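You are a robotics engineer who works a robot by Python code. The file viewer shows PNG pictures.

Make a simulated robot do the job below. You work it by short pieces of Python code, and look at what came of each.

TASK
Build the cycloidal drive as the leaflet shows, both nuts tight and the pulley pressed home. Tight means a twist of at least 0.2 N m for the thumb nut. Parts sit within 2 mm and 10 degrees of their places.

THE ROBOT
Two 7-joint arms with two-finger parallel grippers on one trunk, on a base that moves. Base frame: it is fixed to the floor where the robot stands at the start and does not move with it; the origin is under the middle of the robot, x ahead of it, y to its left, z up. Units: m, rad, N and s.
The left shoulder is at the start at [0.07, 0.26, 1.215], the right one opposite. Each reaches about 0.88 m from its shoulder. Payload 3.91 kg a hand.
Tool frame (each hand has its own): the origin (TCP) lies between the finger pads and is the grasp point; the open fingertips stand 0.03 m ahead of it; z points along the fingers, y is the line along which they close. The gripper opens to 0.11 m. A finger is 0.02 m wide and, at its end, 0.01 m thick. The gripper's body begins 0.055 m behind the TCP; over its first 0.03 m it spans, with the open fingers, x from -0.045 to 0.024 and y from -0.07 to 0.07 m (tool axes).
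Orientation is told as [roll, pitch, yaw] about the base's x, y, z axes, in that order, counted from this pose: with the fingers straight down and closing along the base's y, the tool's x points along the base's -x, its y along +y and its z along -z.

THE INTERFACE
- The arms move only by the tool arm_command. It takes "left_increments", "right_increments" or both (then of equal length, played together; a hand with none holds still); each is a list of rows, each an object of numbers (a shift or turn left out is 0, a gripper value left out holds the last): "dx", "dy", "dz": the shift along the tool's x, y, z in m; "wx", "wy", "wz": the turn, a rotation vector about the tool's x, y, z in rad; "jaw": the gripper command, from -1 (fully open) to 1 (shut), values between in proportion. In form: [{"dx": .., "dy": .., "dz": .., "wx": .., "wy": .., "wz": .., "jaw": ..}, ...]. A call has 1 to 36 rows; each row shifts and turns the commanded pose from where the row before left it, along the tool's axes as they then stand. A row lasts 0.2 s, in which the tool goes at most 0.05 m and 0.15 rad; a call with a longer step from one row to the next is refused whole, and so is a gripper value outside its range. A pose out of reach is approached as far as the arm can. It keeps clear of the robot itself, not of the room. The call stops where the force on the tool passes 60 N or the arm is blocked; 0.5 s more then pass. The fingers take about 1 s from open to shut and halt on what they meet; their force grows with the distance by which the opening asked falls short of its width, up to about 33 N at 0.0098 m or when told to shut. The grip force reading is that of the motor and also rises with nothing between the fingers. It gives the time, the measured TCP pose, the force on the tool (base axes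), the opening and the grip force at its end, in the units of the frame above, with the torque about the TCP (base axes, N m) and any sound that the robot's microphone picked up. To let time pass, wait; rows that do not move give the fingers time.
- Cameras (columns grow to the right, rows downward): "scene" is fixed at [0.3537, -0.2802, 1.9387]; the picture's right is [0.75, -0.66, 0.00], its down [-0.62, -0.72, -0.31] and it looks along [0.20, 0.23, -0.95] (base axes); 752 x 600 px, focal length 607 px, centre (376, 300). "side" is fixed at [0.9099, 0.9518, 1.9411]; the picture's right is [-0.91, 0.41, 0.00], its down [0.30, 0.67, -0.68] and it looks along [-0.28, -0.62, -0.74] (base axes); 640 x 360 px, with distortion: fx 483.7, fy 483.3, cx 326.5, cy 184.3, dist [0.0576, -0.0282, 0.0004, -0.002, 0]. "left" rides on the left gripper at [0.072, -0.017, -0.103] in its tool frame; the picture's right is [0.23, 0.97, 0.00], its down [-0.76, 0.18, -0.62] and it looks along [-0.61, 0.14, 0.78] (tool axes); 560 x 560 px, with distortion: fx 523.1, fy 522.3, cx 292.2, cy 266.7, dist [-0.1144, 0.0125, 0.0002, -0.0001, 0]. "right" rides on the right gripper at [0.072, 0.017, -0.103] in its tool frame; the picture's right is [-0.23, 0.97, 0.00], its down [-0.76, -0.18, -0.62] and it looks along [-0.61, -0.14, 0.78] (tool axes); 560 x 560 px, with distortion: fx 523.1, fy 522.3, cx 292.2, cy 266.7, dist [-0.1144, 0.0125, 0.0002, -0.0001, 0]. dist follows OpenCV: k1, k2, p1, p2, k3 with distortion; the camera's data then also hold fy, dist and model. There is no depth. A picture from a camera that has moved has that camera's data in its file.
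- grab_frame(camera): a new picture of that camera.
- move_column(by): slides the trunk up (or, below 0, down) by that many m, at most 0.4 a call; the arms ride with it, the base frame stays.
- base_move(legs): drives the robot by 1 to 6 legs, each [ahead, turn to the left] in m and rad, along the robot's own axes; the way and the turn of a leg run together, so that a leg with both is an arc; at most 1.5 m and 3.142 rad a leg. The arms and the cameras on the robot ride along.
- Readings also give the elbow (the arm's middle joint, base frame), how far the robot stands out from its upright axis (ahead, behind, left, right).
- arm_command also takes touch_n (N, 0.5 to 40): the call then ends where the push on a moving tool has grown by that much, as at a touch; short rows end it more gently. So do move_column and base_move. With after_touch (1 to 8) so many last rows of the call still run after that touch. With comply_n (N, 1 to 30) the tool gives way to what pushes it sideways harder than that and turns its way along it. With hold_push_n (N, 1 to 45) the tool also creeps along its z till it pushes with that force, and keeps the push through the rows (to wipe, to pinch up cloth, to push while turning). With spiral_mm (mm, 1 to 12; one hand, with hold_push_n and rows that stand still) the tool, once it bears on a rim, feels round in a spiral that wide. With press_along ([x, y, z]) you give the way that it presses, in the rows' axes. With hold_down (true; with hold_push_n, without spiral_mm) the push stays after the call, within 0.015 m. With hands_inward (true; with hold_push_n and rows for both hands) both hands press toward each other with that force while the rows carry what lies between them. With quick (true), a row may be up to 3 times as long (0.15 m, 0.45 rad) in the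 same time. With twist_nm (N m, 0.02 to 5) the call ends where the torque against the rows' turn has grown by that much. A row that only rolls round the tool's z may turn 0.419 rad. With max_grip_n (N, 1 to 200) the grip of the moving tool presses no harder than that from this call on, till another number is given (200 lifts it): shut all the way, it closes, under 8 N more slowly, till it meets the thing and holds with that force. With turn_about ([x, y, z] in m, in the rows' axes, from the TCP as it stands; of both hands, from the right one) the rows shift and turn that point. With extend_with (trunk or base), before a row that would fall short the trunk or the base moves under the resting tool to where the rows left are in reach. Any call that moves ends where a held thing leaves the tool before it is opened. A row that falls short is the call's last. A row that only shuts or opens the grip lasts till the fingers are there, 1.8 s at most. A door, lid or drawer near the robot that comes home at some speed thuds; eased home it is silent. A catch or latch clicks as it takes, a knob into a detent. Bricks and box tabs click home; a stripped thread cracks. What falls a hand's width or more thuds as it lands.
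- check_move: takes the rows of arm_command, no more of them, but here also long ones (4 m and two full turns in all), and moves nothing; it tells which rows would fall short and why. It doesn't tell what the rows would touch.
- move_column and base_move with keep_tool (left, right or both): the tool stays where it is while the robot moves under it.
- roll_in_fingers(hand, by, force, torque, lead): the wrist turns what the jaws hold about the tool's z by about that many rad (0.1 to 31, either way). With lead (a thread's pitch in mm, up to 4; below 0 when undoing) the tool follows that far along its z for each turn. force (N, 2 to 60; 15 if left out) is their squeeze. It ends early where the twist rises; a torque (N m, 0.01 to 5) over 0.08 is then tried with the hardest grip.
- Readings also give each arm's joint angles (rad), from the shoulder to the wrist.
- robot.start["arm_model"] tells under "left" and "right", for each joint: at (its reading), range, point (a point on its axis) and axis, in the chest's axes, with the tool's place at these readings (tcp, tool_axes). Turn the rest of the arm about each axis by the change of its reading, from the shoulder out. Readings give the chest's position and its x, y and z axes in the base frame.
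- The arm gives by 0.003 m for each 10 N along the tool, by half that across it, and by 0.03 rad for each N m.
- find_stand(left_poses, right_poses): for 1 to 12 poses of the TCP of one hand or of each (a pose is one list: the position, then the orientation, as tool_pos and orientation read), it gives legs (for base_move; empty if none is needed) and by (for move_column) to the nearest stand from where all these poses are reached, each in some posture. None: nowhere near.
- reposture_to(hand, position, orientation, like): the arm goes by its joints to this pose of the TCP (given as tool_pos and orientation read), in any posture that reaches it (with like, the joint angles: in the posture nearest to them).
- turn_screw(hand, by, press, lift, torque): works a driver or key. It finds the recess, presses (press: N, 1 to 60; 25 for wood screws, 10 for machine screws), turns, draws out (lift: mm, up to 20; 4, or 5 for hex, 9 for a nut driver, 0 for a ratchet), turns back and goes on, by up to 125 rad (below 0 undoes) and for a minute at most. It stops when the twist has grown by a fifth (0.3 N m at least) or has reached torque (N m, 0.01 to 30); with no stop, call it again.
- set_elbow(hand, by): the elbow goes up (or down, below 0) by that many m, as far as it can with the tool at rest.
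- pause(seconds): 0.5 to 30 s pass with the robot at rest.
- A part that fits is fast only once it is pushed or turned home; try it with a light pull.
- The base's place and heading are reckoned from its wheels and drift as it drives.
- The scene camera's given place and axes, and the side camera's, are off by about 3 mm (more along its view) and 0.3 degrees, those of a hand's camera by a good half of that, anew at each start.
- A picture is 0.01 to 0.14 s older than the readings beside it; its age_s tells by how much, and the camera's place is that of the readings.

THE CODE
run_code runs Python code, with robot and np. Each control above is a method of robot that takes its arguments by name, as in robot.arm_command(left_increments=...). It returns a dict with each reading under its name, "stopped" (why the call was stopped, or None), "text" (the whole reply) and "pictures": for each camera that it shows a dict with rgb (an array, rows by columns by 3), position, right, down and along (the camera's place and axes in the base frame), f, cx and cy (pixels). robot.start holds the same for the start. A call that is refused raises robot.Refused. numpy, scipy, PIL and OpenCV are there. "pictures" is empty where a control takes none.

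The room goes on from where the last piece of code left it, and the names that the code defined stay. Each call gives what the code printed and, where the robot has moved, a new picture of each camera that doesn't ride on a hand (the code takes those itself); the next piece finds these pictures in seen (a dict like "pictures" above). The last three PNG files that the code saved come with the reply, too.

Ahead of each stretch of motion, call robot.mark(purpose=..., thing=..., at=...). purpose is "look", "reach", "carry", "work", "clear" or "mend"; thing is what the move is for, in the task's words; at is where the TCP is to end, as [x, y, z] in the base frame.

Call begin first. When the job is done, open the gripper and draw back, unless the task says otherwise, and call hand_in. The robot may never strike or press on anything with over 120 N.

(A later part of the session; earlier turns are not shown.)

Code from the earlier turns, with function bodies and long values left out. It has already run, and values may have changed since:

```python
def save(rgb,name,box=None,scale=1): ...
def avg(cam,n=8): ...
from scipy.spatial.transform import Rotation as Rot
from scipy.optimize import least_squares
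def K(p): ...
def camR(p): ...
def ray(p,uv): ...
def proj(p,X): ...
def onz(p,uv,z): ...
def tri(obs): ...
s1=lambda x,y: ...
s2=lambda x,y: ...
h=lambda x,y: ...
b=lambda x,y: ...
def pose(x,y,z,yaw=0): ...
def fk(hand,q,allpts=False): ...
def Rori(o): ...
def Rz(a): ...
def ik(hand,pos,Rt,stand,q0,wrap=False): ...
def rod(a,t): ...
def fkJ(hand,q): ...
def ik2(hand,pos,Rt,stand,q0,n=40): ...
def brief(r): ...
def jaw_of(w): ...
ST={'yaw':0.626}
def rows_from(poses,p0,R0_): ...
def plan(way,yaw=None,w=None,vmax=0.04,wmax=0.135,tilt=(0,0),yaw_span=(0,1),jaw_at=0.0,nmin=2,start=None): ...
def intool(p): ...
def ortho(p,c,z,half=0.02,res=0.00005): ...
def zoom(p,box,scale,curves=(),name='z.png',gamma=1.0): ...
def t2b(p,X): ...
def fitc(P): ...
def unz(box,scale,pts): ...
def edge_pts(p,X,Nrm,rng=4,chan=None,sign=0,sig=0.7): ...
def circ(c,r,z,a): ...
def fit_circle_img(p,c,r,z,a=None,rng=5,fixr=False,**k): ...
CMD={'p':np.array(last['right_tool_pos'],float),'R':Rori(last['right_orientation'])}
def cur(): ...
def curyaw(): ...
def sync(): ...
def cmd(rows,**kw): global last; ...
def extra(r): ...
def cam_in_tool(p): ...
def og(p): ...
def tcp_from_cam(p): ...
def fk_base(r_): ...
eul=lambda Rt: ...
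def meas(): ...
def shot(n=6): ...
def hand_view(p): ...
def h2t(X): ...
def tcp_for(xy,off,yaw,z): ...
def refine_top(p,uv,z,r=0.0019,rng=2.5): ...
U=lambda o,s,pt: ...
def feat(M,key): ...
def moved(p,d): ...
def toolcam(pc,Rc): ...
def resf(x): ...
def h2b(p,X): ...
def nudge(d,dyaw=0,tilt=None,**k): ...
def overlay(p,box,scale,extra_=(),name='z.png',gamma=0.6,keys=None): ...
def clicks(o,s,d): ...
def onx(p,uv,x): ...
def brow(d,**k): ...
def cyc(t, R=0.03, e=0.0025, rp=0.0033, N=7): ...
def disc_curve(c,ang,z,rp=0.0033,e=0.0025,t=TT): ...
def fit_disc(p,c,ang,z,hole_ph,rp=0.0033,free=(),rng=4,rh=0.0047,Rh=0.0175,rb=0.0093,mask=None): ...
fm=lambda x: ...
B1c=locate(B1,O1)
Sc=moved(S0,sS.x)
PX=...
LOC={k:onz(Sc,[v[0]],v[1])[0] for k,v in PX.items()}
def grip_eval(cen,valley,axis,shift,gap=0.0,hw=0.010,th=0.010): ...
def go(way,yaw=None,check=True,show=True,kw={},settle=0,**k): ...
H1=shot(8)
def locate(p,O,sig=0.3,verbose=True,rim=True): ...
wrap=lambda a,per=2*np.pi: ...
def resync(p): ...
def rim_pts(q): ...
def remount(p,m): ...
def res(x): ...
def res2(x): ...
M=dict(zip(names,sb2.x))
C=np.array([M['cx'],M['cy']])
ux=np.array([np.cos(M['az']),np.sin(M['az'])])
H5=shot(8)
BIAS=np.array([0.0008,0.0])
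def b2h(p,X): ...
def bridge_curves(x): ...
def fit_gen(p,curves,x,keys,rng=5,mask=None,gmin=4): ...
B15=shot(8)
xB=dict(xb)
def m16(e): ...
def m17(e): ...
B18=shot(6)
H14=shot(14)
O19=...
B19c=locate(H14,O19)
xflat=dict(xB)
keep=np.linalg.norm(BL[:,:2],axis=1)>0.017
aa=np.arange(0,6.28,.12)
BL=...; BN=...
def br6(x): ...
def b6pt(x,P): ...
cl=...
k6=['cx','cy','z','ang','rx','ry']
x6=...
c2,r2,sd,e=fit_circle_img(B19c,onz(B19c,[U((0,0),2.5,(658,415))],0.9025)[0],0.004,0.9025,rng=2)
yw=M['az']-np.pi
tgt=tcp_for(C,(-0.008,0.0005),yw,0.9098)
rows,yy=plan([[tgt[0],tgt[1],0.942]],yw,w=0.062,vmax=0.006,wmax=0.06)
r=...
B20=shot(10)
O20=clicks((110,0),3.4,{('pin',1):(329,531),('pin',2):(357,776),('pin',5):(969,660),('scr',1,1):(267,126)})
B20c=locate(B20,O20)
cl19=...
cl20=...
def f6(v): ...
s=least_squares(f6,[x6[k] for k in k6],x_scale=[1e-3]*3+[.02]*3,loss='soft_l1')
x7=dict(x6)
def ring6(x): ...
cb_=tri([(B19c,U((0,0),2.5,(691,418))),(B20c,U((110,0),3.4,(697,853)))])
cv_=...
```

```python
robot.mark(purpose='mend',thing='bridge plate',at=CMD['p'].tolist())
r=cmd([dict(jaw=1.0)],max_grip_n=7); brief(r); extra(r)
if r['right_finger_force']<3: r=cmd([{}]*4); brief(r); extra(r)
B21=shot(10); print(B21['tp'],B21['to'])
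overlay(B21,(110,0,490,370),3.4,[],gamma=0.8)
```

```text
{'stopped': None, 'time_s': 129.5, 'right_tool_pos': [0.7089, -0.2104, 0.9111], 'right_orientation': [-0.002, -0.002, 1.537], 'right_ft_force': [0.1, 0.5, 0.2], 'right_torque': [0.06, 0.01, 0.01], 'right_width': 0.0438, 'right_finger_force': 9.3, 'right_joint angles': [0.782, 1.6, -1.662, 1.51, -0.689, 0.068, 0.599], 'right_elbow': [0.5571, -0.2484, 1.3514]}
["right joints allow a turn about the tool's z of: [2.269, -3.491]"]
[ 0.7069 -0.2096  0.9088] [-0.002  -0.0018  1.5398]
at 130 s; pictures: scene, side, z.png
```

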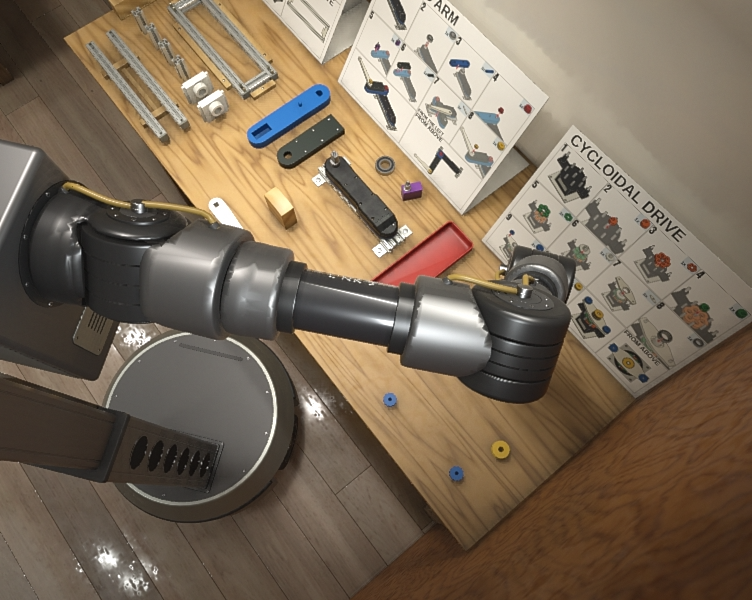

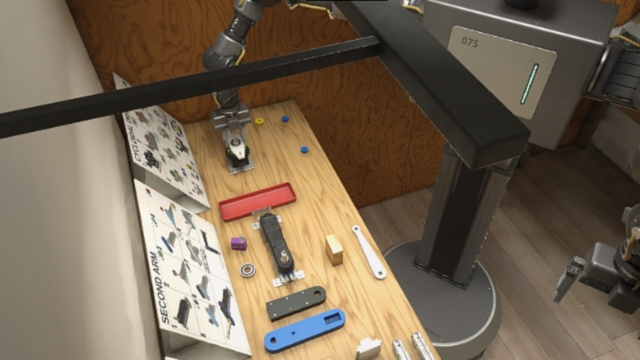

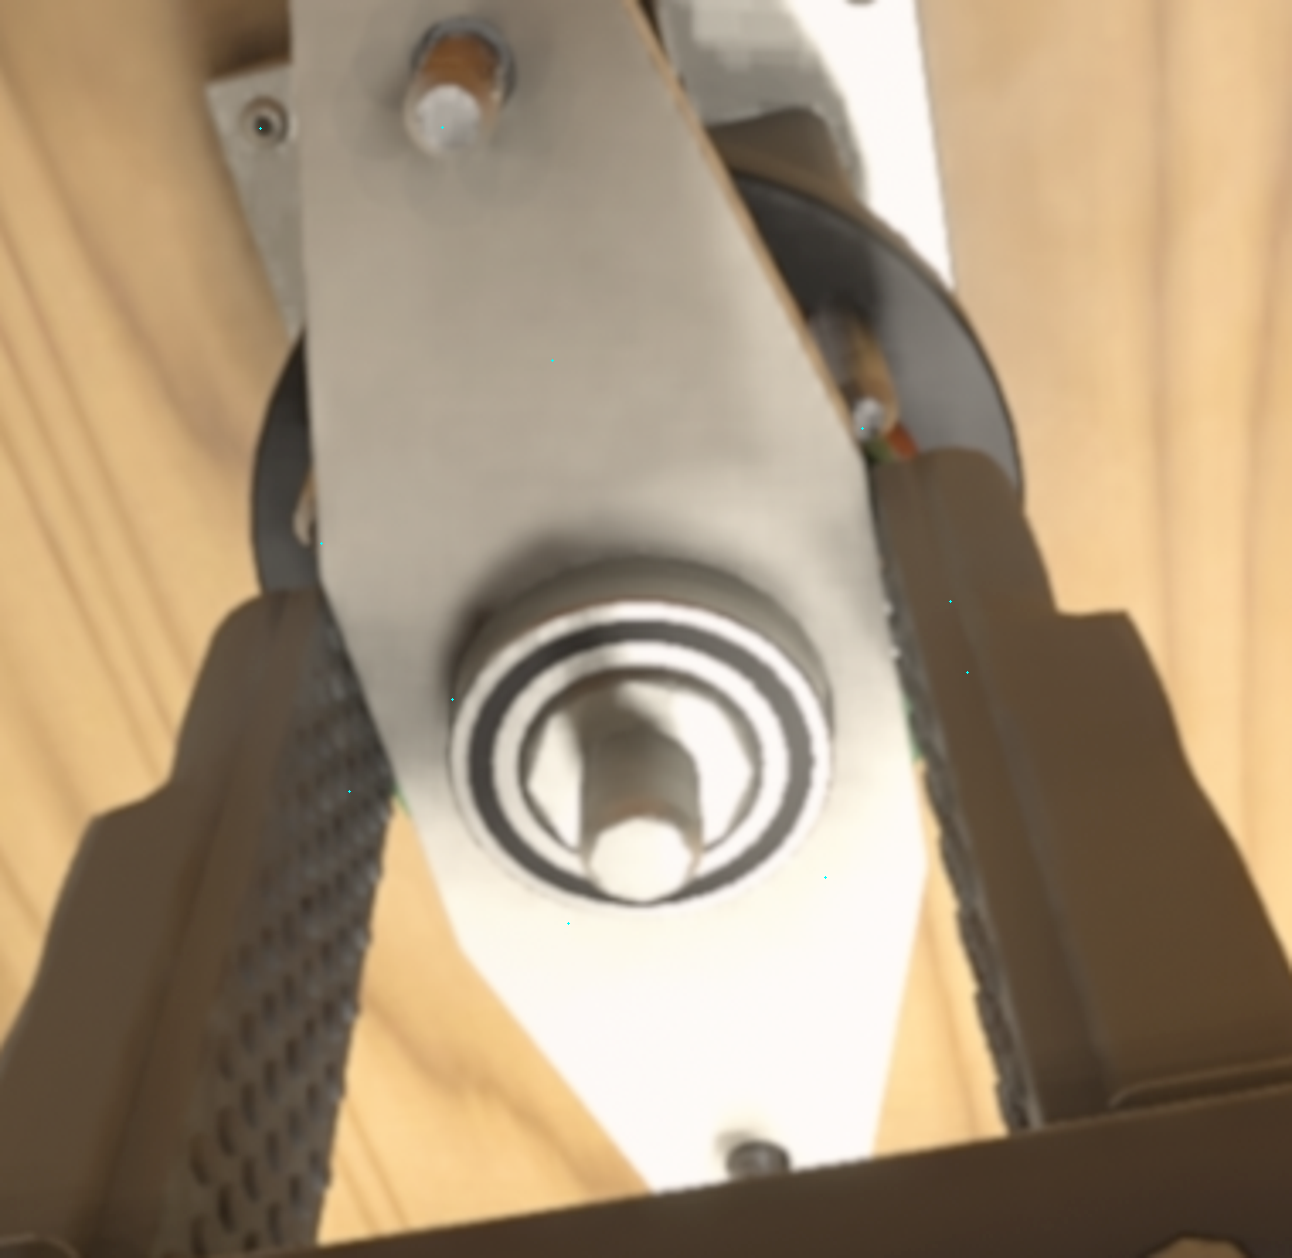

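```python
O21=clicks((110,0),3.4,{('stud',1):(448,117),('pin',6):(869,417),('scr',1,1):(265,123)})
B21c=locate(B21,O21)
O15=clicks((110,0),3.4,{('stud',1):(459,138),('pin',6):(880,440),('scr',1,1):(272,137)}); B15c=locate(B15,O15,verbose=False)
O18=clicks((110,0),3.4,{('stud',1):(452,0),('pin',6):(858,338),('scr',1,1):(254,49)}); B18c=locate(B18,O18,verbose=False)
for nm_,q in (('first seat',B15c),('after bearing',B18c),('now',B21c)):
    mk=lambda e,q=q:np.linalg.norm(onz(q,e,0.886)[:,:2]-C,axis=1)>0.03
    xx,cv_=fit_gen(q,bridge_curves,xB,['cx','cy','ang','z'],rng=3,mask=mk); print(nm_,fm(xx))
def ringflat(x):
    L=[];N=[]
    for r_ in (0.01435,0.01225):
        X,n=circ((x['cx'],x['cy']),r_,x['z'],aa); L.append(X);N.append(n)
    return np.vstack(L),np.vstack(N)
for nm_,q,u in (('after bearing',B18c,(629,772)),('now',B21c,(640,858))):
    xx,cv_=fit_gen(q,ringflat,dict(cx=C[0],cy=C[1],z=0.8905),['cx','cy','z'],rng=2.5); print(nm_,'bearing',fm(xx),'stub',(onz(q,[U((110,0),3.4,u)],0.9028)[0,:2]-C)*1e3)
zoom(B21,(220,140,380,290),8,[cv_],gamma=0.9)
```

```text
d [ 0.3936  0.1049  1.6166 -0.0451 -0.2325 -1.7618] res [ 0.  -0.  -1.4  0.1 -0.1 -0. ] rim 36 
tcp [ 707.2567 -209.459   910.376 ] [-0.0022 -0.0018  1.538 ] cmd [ 707.4619 -209.5092  909.8   ] [0.    0.    1.537]
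first seat {'cx': 708.7, 'cy': -201.19, 'ang': -92.02, 'z': 885.96, 'a': 20.0, 'w': 22.0, 'l': 66.0, 'we': 9.0, 'rp': 16.24, 'rh': 3.23, 'med': 0.12}
after bearing {'cx': 708.0, 'cy': -201.98, 'ang': -91.7, 'z': 886.74, 'a': 20.0, 'w': 22.0, 'l': 66.0, 'we': 9.0, 'rp': 16.24, 'rh': 3.23, 'med': 0.13}
now {'cx': 707.78, 'cy': -202.46, 'ang': -92.16, 'z': 886.3, 'a': 20.0, 'w': 22.0, 'l': 66.0, 'we': 9.0, 'rp': 16.24, 'rh': 3.23, 'med': 0.15}
after bearing bearing {'cx': 708.4, 'cy': -201.11, 'z': 891.27, 'med': 0.12} stub [-0.0095  0.6871]
now bearing {'cx': 708.38, 'cy': -201.08, 'z': 890.97, 'med': 0.12} stub [0.2701 0.6272]
at 130 s; pictures: z.png
```

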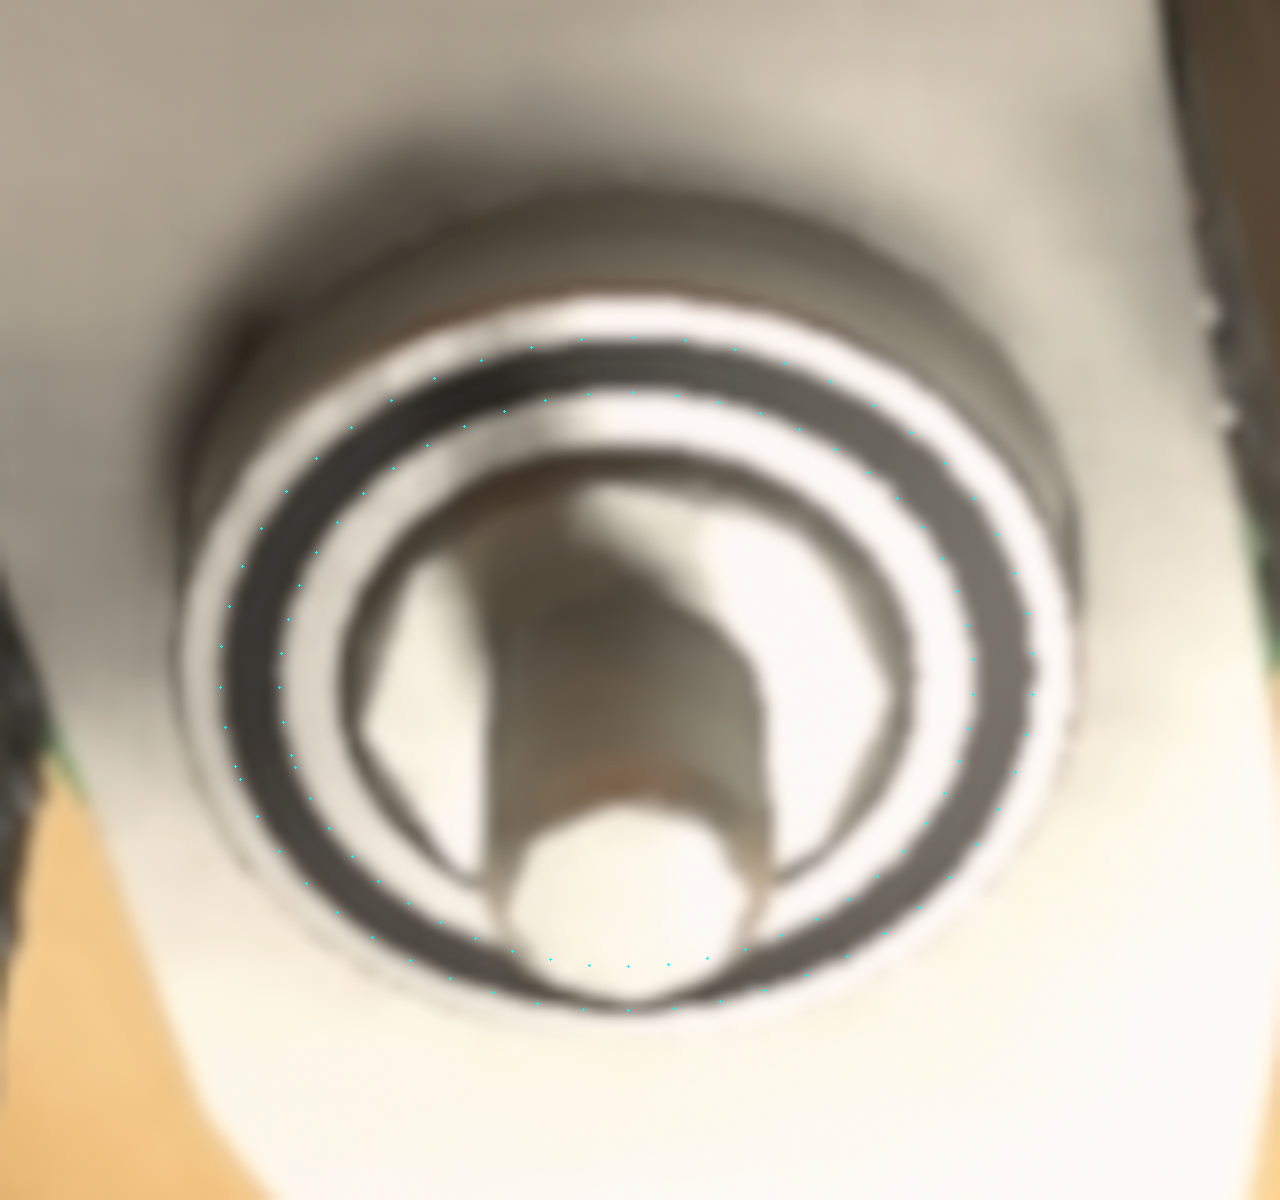

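```python
AXH=np.array([-0.0005,0.0005])
robot.mark(purpose='clear',thing='bridge plate',at=[0.7075,-0.2095,0.945])
r=cmd([dict(jaw=jaw_of(0.058))]); print(r['right_width'],r['right_ft_force'],r['right_finger_force'])
assert r['right_width']>0.054 and r['right_finger_force']<2
yw=np.radians(-175)
tgt=np.array([*LOC['nut1'][:2],0.875])
way=[[*CMD['p'][:2],0.94],[0.68,-0.203,0.955],[0.58,-0.18,0.94],[0.50,-0.163,0.90],tgt]
robot.mark(purpose='reach',thing='first thumb nut',at=tgt.tolist())
r=go(way,yw,w=0.042,jaw_at=0.4,settle=3,vmax=0.042,yaw_span=(0.12,0.97),wmax=0.148)
H15=shot(10); print(H15['tp'],H15['to'])
zoom(H15,(220,70,370,210),8,[],'z2.png',gamma=0.7)
```

```text
0.0579 [-0.3, -0.6, 0.2] 0.0
{'stopped': None, 'time_s': 134.2, 'right_tool_pos': [0.4927, -0.1627, 0.8742], 'right_orientation': [0.008, 0.003, -3.048], 'right_ft_force': [-0.2, -0.2, -0.4], 'right_torque': [-0.02, -0.02, 0.01], 'right_width': 0.0465, 'right_finger_force': 0.0, 'right_joint angles': [0.536, 1.625, -2.028, 2.08, -0.089, -0.469, -1.021], 'right_elbow': [0.5394, -0.2608, 1.3535]}
err mm [ 0.62 -1.23 -0.8 ] rows 18
[ 0.4914 -0.1625  0.875 ] [ 0.0055  0.0039 -3.0485]
at 134 s; pictures: scene, side, z2.png
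```

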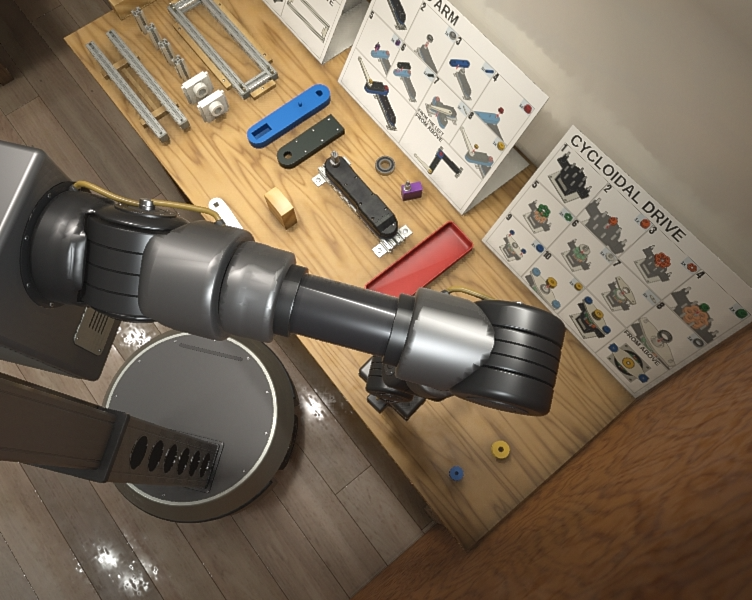

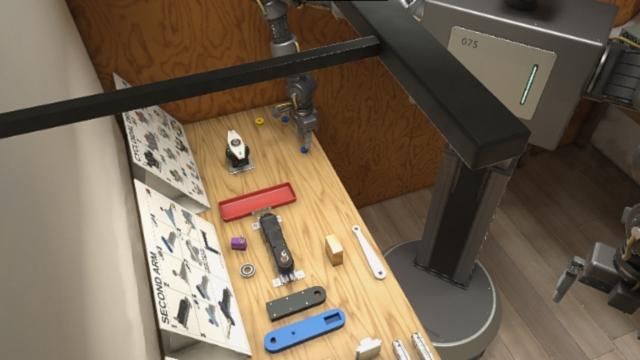

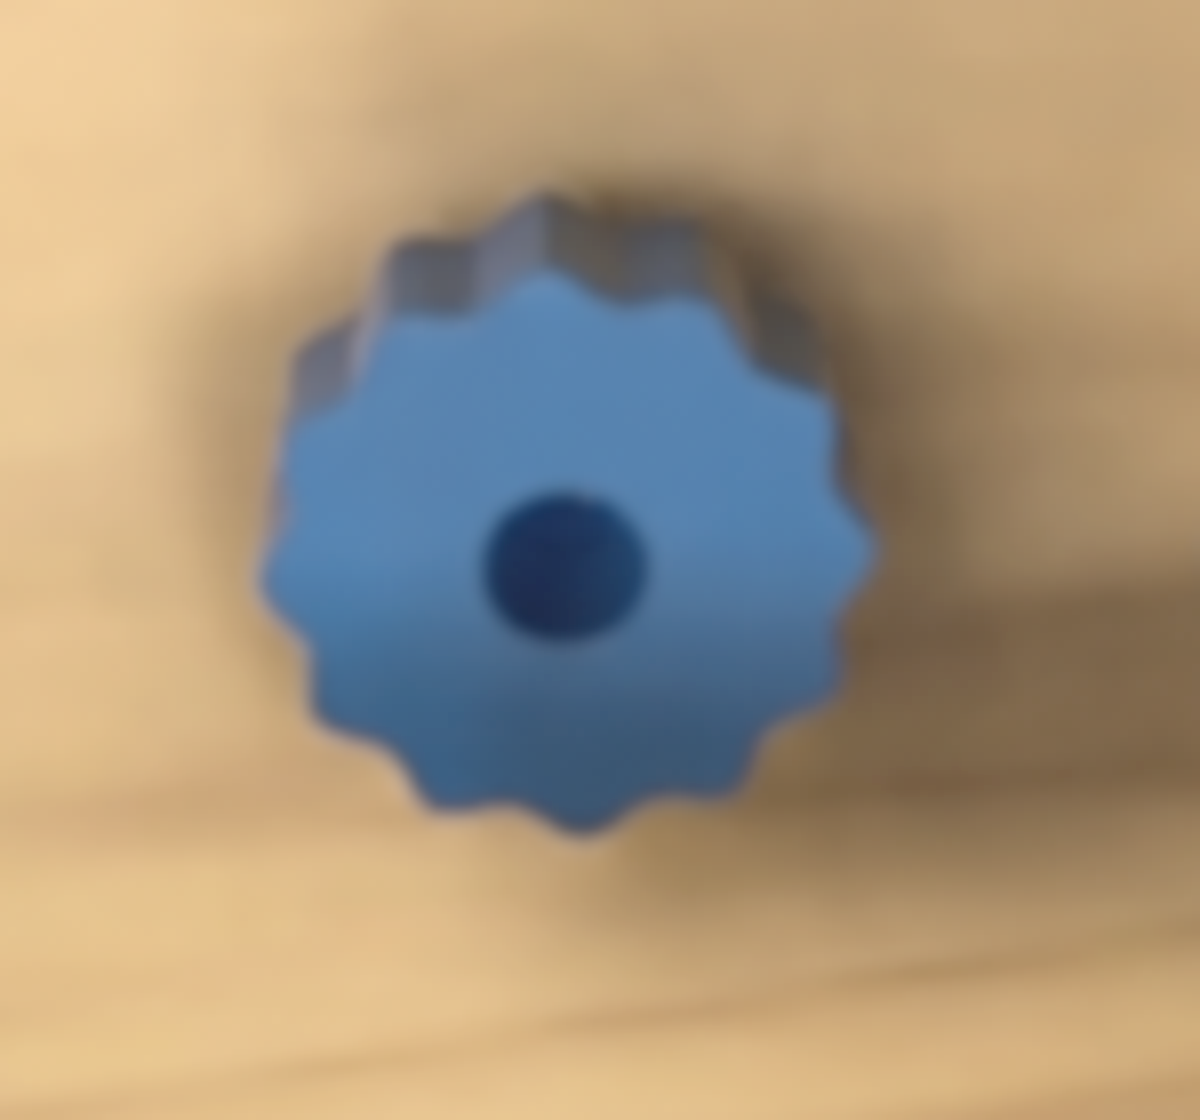

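```python
ob=[(H15,U((220,70),8,(565,568))),(H5,U((0,0),2.5,(130,691))),(H1,U((0,0),2.5,(1096,778))),(B1c,U((0,0),2.5,(146,713))),(Sc,PX['nut1'][0])]
print(tri(ob)); print(tri(ob[1:3])); print(tri([ob[0],ob[2]]))
def nutc(x):
    L=[];N=[]; t=np.array([.25,.5,.75])[:,None]
    V=np.array([[(x['ro'] if k%2==0 else x['ri'])*np.cos(x['ang']+k*np.pi/12),(x['ro'] if k%2==0 else x['ri'])*np.sin(x['ang']+k*np.pi/12)] for k in range(25)])
    for k in range(24):
        d=V[k+1]-V[k]; L.append(V[k]+d*t); d=d/np.linalg.norm(d); N.append(np.tile([d[1],-d[0]],(3,1)))
    a=np.arange(0,6.28,.3); u=np.c_[np.cos(a),np.sin(a)]; L.append(u*x['rh']); N.append(u)
    L=np.vstack(L); N=np.vstack(N); return np.c_[L+[x['cx'],x['cy']],np.full(len(L),x['z'])],np.c_[N,np.zeros(len(N))]
zN=0.815; c0=onz(H15,[ob[0][1],U((220,70),8,(548,268))],zN)
xn=dict(cx=c0[0,0],cy=c0[0,1],z=zN,ang=np.arctan2(*(c0[1]-c0[0])[[1,0]]),ro=0.013,ri=0.0115,rh=0.0033)
xn,cv_=fit_gen(H15,nutc,xn,['cx','cy','ang','ro','ri','rh'],rng=2.5); print(fm(xn))
zoom(H15,(240,80,350,190),9,[cv_,proj(H15,nutc({**xn,'z':zN-0.009})[0][:72])],'z2.png',gamma=0.7)
zoom(H5,(10,220,100,310),10,[],'z.png',gamma=0.6)
```

```text
(array([ 0.4914, -0.1616,  0.8158]), [array([ 0.1, -0.6]), array([-1.3,  0.5]), array([-0.5,  0.3]), array([ 0.6, -0.3]), array([-0.2, -0. ])])
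(array([ 0.4915, -0.1617,  0.8155]), [array([-0.9,  0.1]), array([-0.8, -0.2])])
(array([ 0.4912, -0.1616,  0.8156]), [array([ 0., -0.]), array([0., 0.])])
{'cx': 490.96, 'cy': -161.52, 'z': 815.0, 'ang': -4.28, 'ro': 13.22, 'ri': 11.59, 'rh': 3.43, 'med': 0.12}
at 134 s; pictures: z2.png, z.png
```

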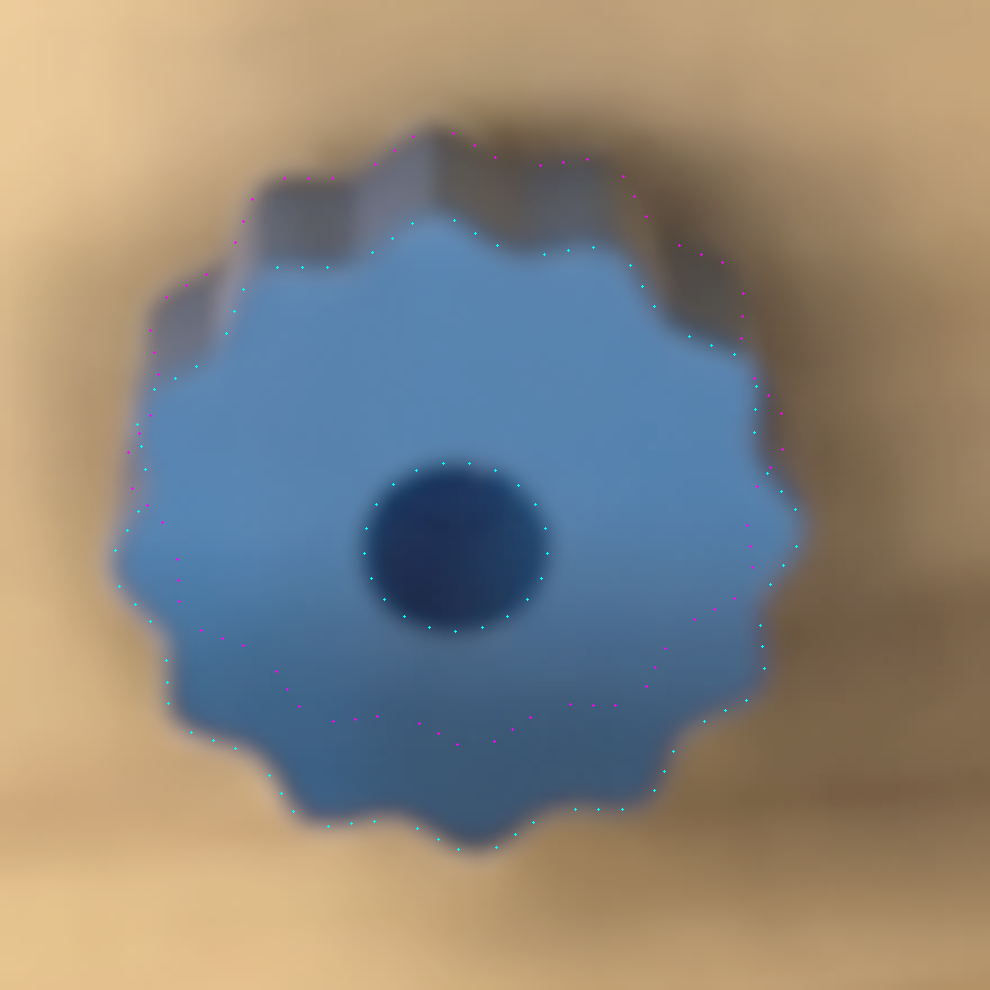

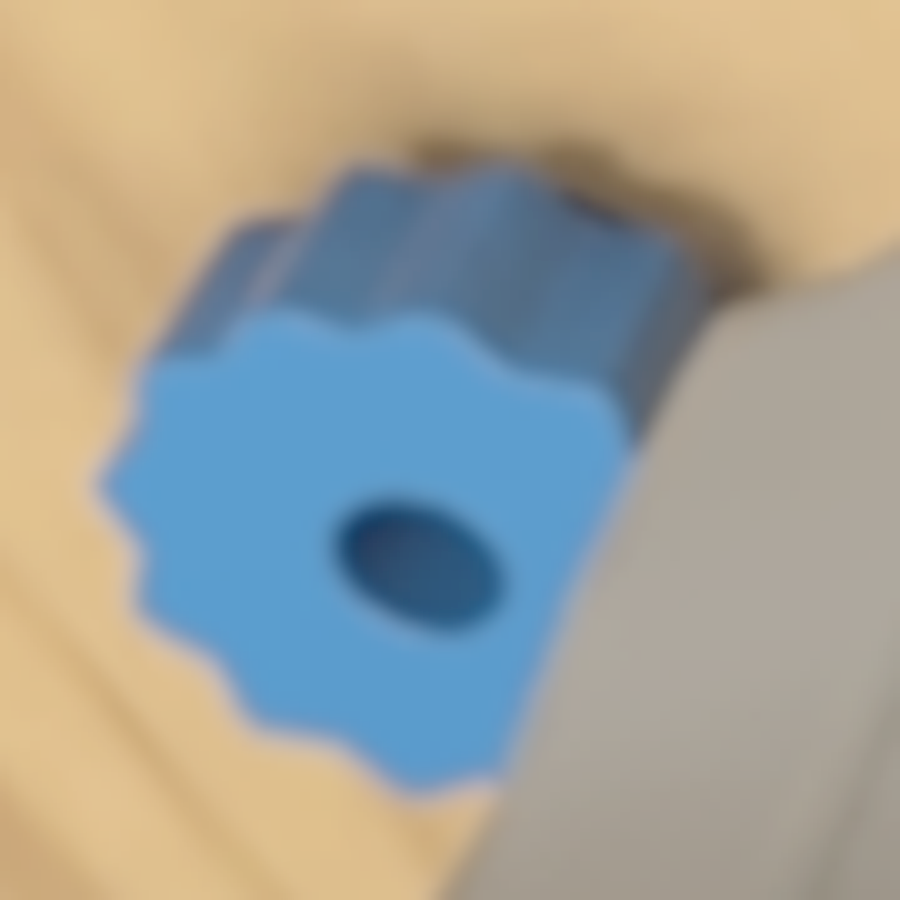

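```python
cN=onz(H15,proj(H15,[[xn['cx'],xn['cy'],zN]]),0.8156)[0]
yw=xn['ang']+np.radians(15-180)
d=tcp_for(cN[:2],AXH,yw,0)-H15['tp']; d[2]=0.8338-(H15['tp'][2]+H15['rd'][2])/2; print(d)
resync(H15); CMD['R']=Rori([0.005,0.003,H15['to'][2]])
robot.mark(purpose='reach',thing='first thumb nut',at=(CMD['p']+d).tolist())
rows,yy=plan([CMD['p']+d],yw,vmax=0.013,w=0.036)
r=cmd(rows+[{},{},dict(jaw=1.0)],max_grip_n=22); ST['yaw']=yy; brief(r)
H16=shot(8); print(H16['tp'],H16['to']); q=hand_view(H16)
xn=dict(xn,ro=0.01317,ri=0.01155,rh=0.0034)
xnh,cv_=fit_gen(q,nutc,dict(xn,cx=AXH[0],cy=AXH[1],z=0.8156-H16['tp'][2],ang=np.radians(15)),['cx','cy','ang','z'],rng=5); print(fm(xnh),0.8156-H16['tp'][2])
zoom(H16,(200,120,390,290),6.5,[cv_],'z2.png',gamma=0.7)
```

```text
[ 0.0004  0.0005 -0.0408]
{'stopped': None, 'time_s': 136.8, 'right_tool_pos': [0.4925, -0.1626, 0.833], 'right_orientation': [0.0, -0.002, -2.955], 'right_ft_force': [-0.7, 0.2, 1.0], 'right_torque': [0.01, -0.02, -0.01], 'right_width': 0.0245, 'right_finger_force': 19.1, 'right_joint angles': [0.492, 1.51, -2.047, 1.96, -0.019, -0.445, -1.094], 'right_elbow': [0.5547, -0.2493, 1.3194]}
[ 0.4923 -0.1627  0.8338] [ 0.0035 -0.0002 -2.9525]
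{'cx': -1.0, 'cy': 0.54, 'z': -18.59, 'ang': 15.17, 'ro': 13.17, 'ri': 11.55, 'rh': 3.4, 'med': 0.24} -0.01815503070185509
at 137 s; pictures: scene, side, z2.png
```

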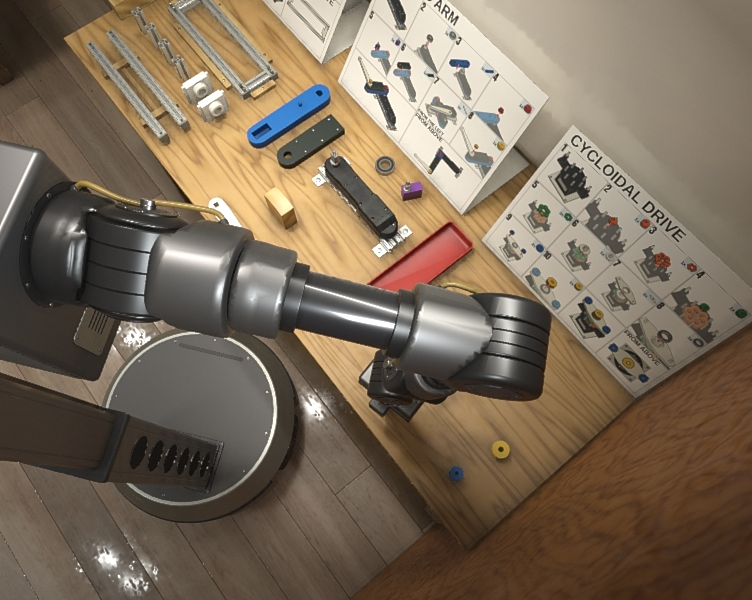

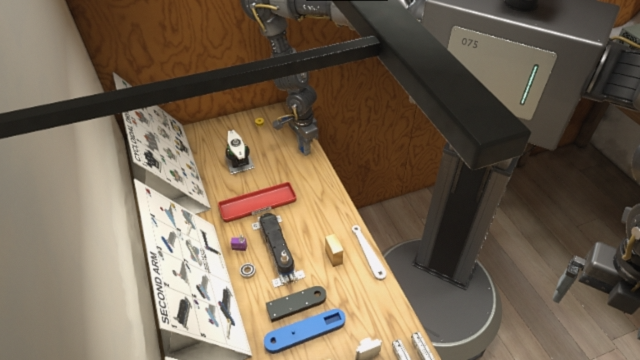

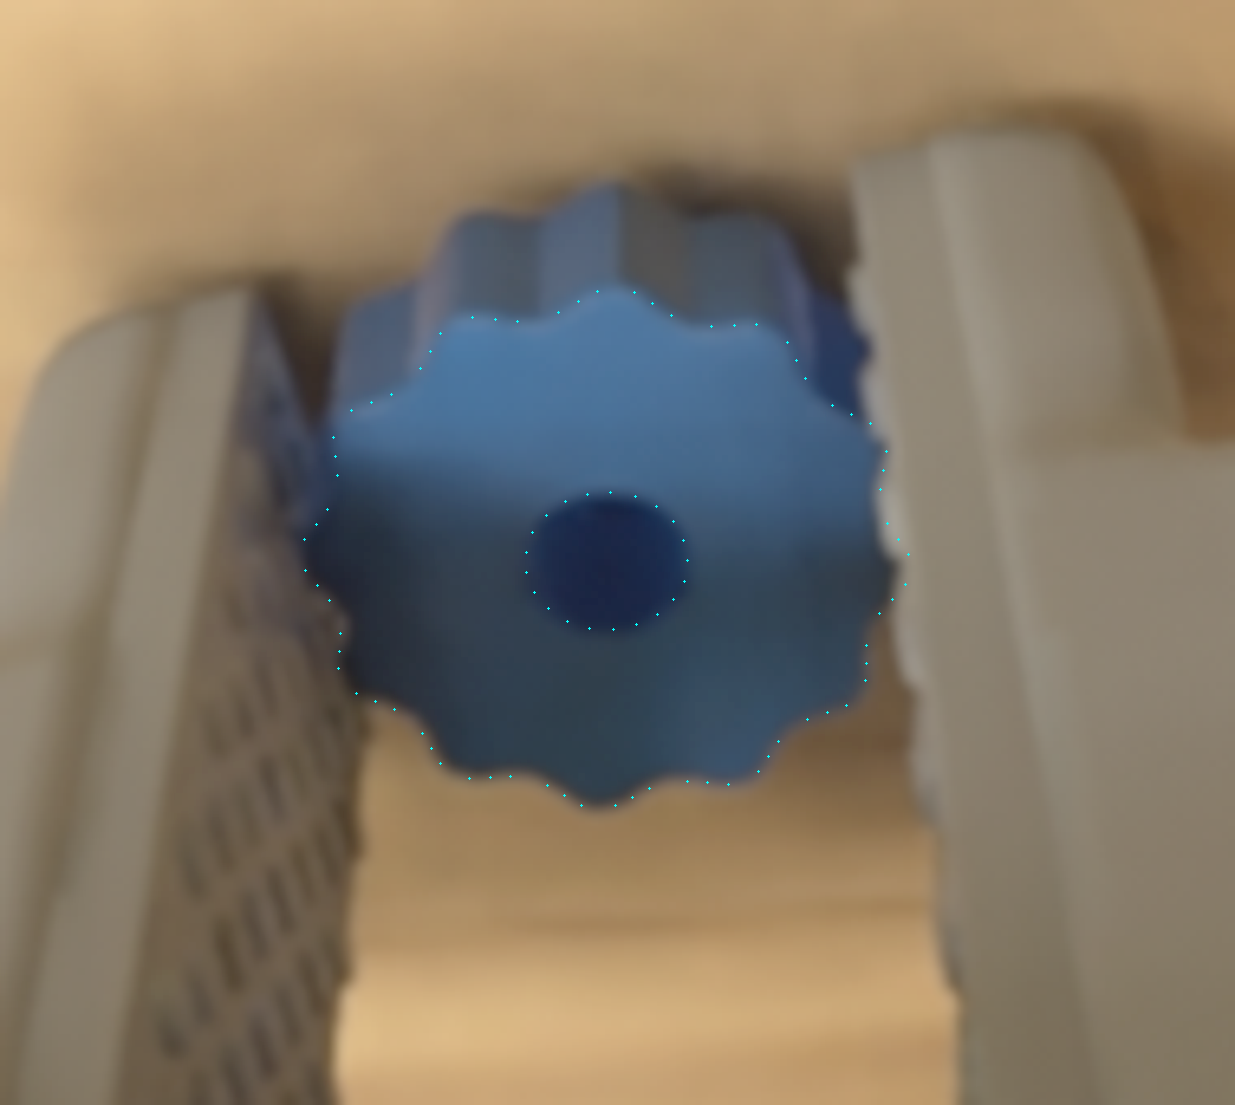

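```python
offN=np.array([-0.0008,0.0005]); zNb=-0.0338
SL=feat(M,('stud',-1)); SR=feat(M,('stud',1))
yw=np.radians(-76)
tgt=tcp_for(SL[:2],offN+BIAS,yw,SL[2]+0.006-zNb)
way=[[*CMD['p'][:2],0.87],[0.56,-0.157,0.93],[0.68,-0.148,0.955],[tgt[0],tgt[1],0.946],tgt]
robot.mark(purpose='carry',thing='first thumb nut',at=tgt.tolist())
r=go(way,yw,settle=4,vmax=0.04,wmax=0.148,yaw_span=(0.03,0.93))
N1=shot(8); print(N1['tp'],N1['to'])
overlay(N1,(110,0,490,370),3.4,[proj(N1,bridge_curves(xB)[0])],gamma=0.8)
```

```text
{'stopped': None, 'time_s': 140.5, 'right_tool_pos': [0.7123, -0.1483, 0.9368], 'right_orientation': [-0.001, 0.001, -1.329], 'right_ft_force': [-1.1, 0.5, -0.3], 'right_torque': [0.02, 0.02, 0.0], 'right_width': 0.0245, 'right_finger_force': 19.4, 'right_joint angles': [0.668, 1.597, -1.368, 1.676, -0.871, -0.045, -2.693], 'right_elbow': [0.5625, -0.2456, 1.3548]}
err mm [ 1.73 -1.82  0.21] rows 18
[ 0.7117 -0.1493  0.9373] [-0.0013  0.0001 -1.3279]
at 141 s; pictures: scene, side, z.png
```

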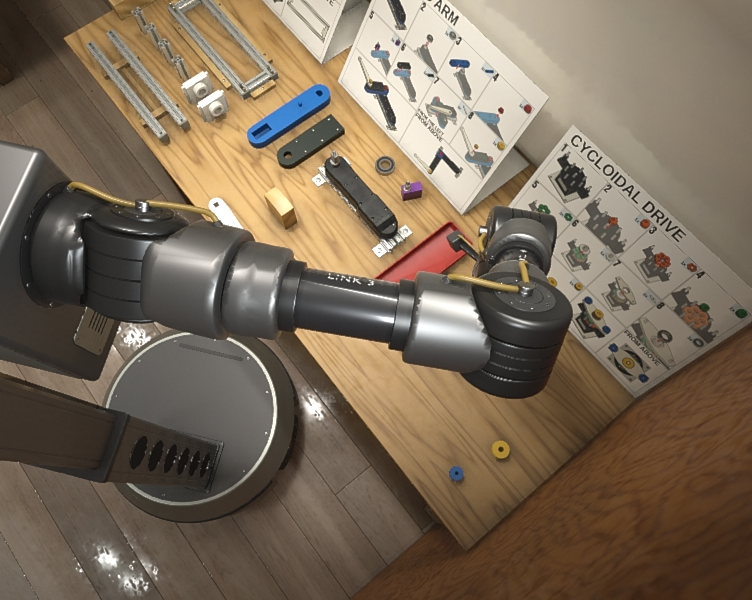

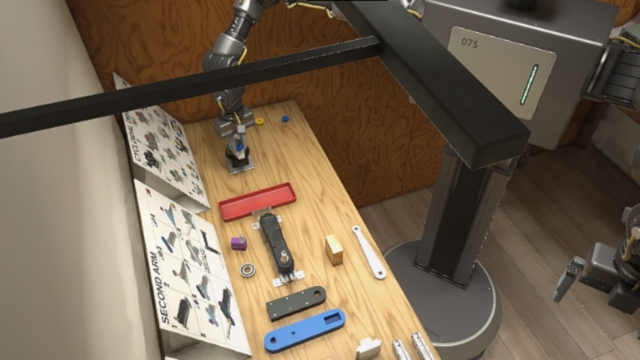

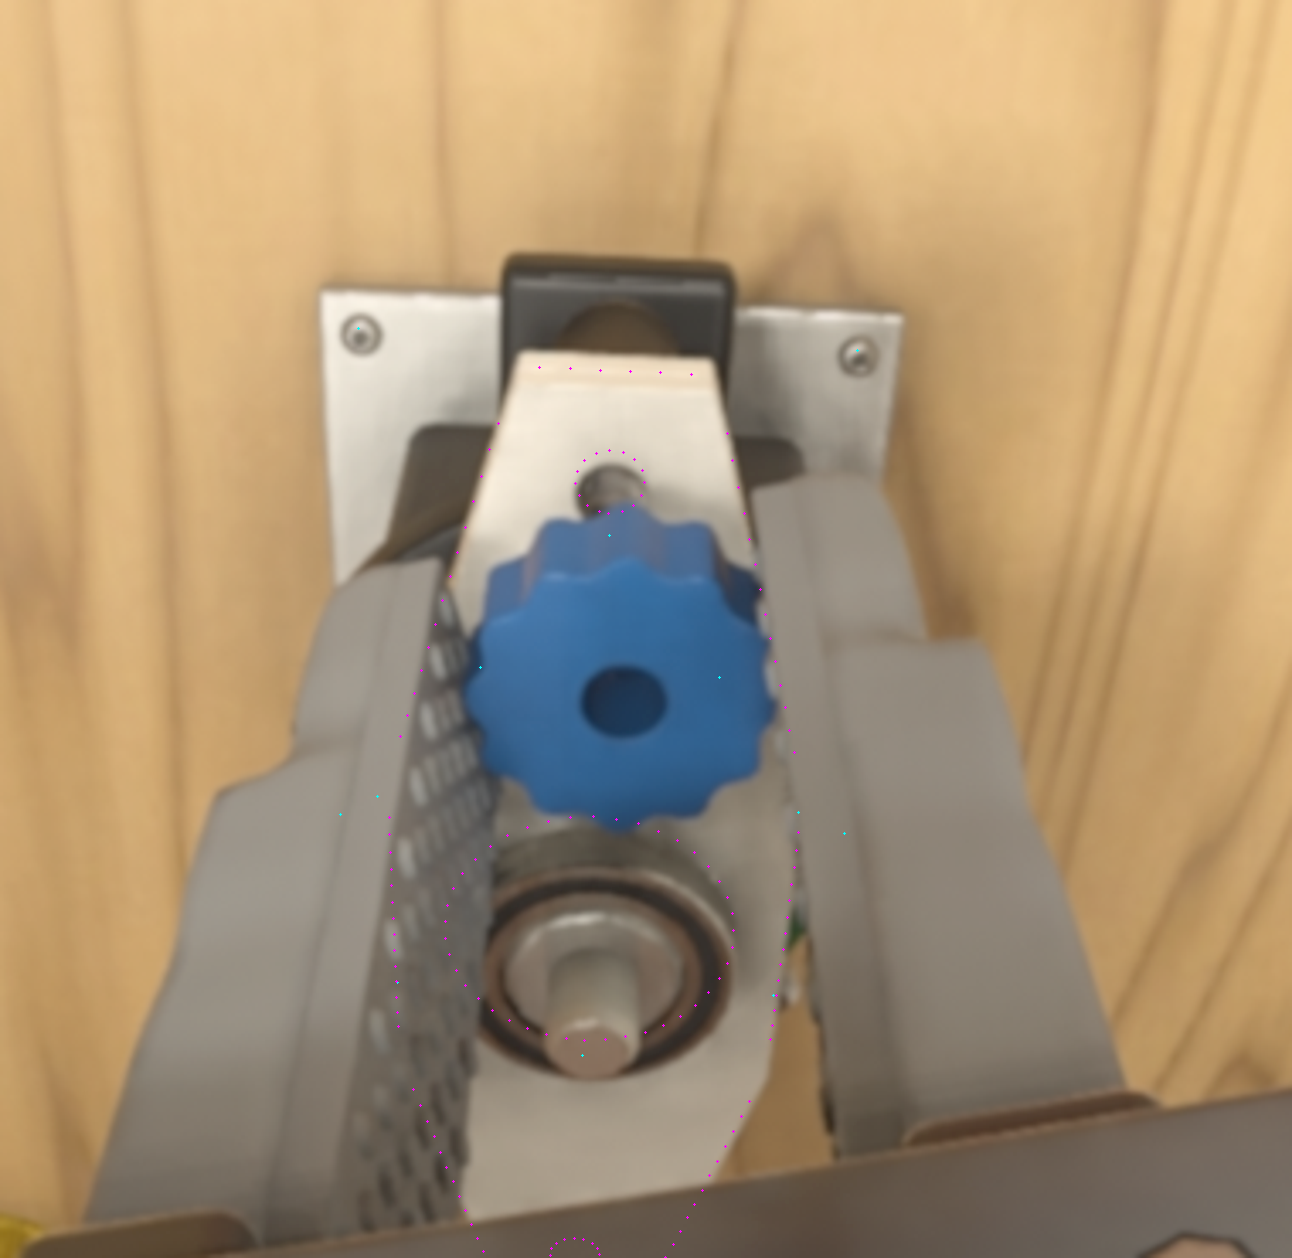

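```python
STUB=('pt',-0.0003,0.0002,0.9028)
ON1=clicks((110,0),3.4,{('scr',-1,-1):(361,333),('scr',-1,1):(858,356),('pt',-0.0547,0,0.886):(612,495),STUB:(592,1052),('pt',-0.0657,-0.009,0.886):(516,384),('pt',-0.0657,0.009,0.886):(718,391)})
N1c=locate(N1,ON1,rim=False)
xnh2,cv_=fit_gen(hand_view(N1),nutc,xnh,['cx','cy','ang','z'],rng=3); print(fm(xnh2))
err=h2b(N1c,[*(offN+BIAS*0.6),zNb])[0]-SL; print(err*1e3)
zoom(N1,(230,80,350,190),10,[proj(N1c,circ(SL,0.003,0.886,aa)[0]),proj(N1c,bridge_curves(xB)[0])],gamma=1.2)
```

```text
d [-0.2994  1.3272  0.0404 -3.151  -0.17   -0.4269] res [-0.1  0.3  0.2 -0.   0.2  0.4 -0.1 -3.3  0.8 -0.6 -0.4 -0.1] rim 0 
tcp [ 711.3833 -147.95    937.3466] [-0.0019 -0.003  -1.3284] cmd [ 710.5725 -146.4772  936.5947] [ 0.      0.     -1.3265]
{'cx': -0.67, 'cy': 0.44, 'z': -18.08, 'ang': 15.15, 'ro': 13.17, 'ri': 11.55, 'rh': 3.4, 'med': 0.13}
[ 0.8481 -1.8953  6.754 ]
at 141 s; pictures: z.png
```

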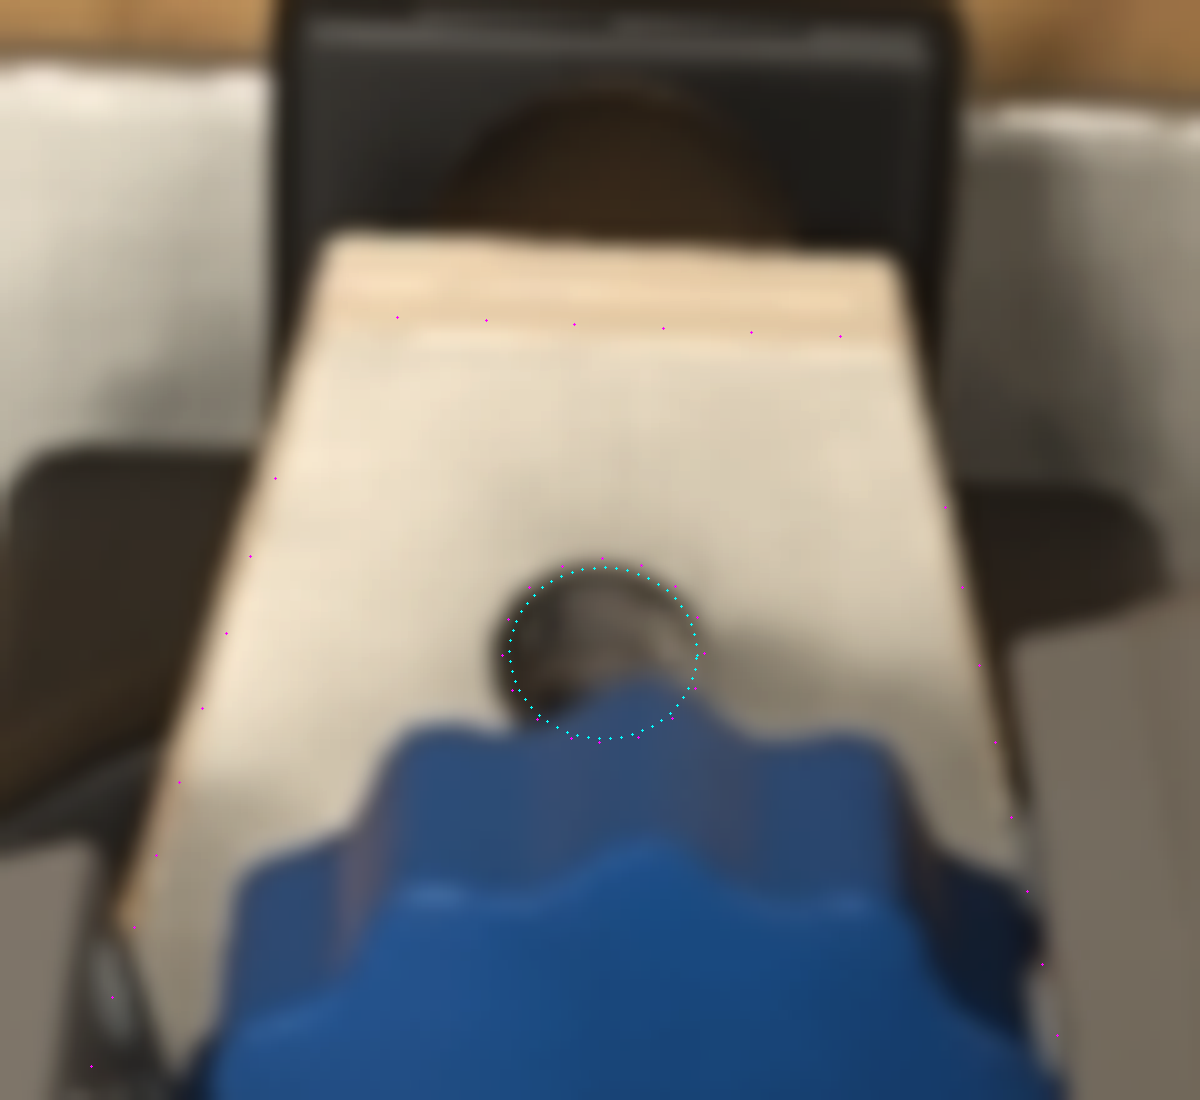

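```python
robot.mark(purpose='carry',thing='first thumb nut',at=[0.7103,-0.1462,0.928])
rows=[brow([-0.00085,0.0016,-0.002]),brow([0,0.0002,-0.002])]+[brow([0,0,-0.001])]*11
r=cmd(rows,touch_n=3); brief(r); extra(r)
N2=shot(8); print(N2['tp'],N2['to'])
overlay(N2,(110,0,490,370),3.4,[proj(N2,bridge_curves(xB)[0])],gamma=0.8)
```

```text
{'stopped': "stopped in row 13 (right hand): the force on the tool changed by as much as was asked; the commanded pose now lies on the row's line, as far along as the tool got", 'time_s': 143.6, 'right_tool_pos': [0.7107, -0.146, 0.9227], 'right_orientation': [-0.001, 0.001, -1.329], 'right_ft_force': [-1.0, -0.1, 0.5], 'right_torque': [0.0, 0.01, -0.03], 'right_width': 0.0245, 'right_finger_force': 19.2, 'right_joint angles': [0.648, 1.569, -1.381, 1.651, -0.84, -0.054, -2.695], 'right_elbow': [0.5654, -0.2411, 1.3449]}
["right joints allow a turn about the tool's z of: [5.585, -0.175]", "stopped in row 13 (right hand): the force on the tool changed by as much as was asked; the commanded pose now lies on the row's line, as far along as the tool got"]
[ 0.7108 -0.1461  0.9232] [ 0.0001 -0.0002 -1.3297]
at 144 s; pictures: scene, side, z.png
```

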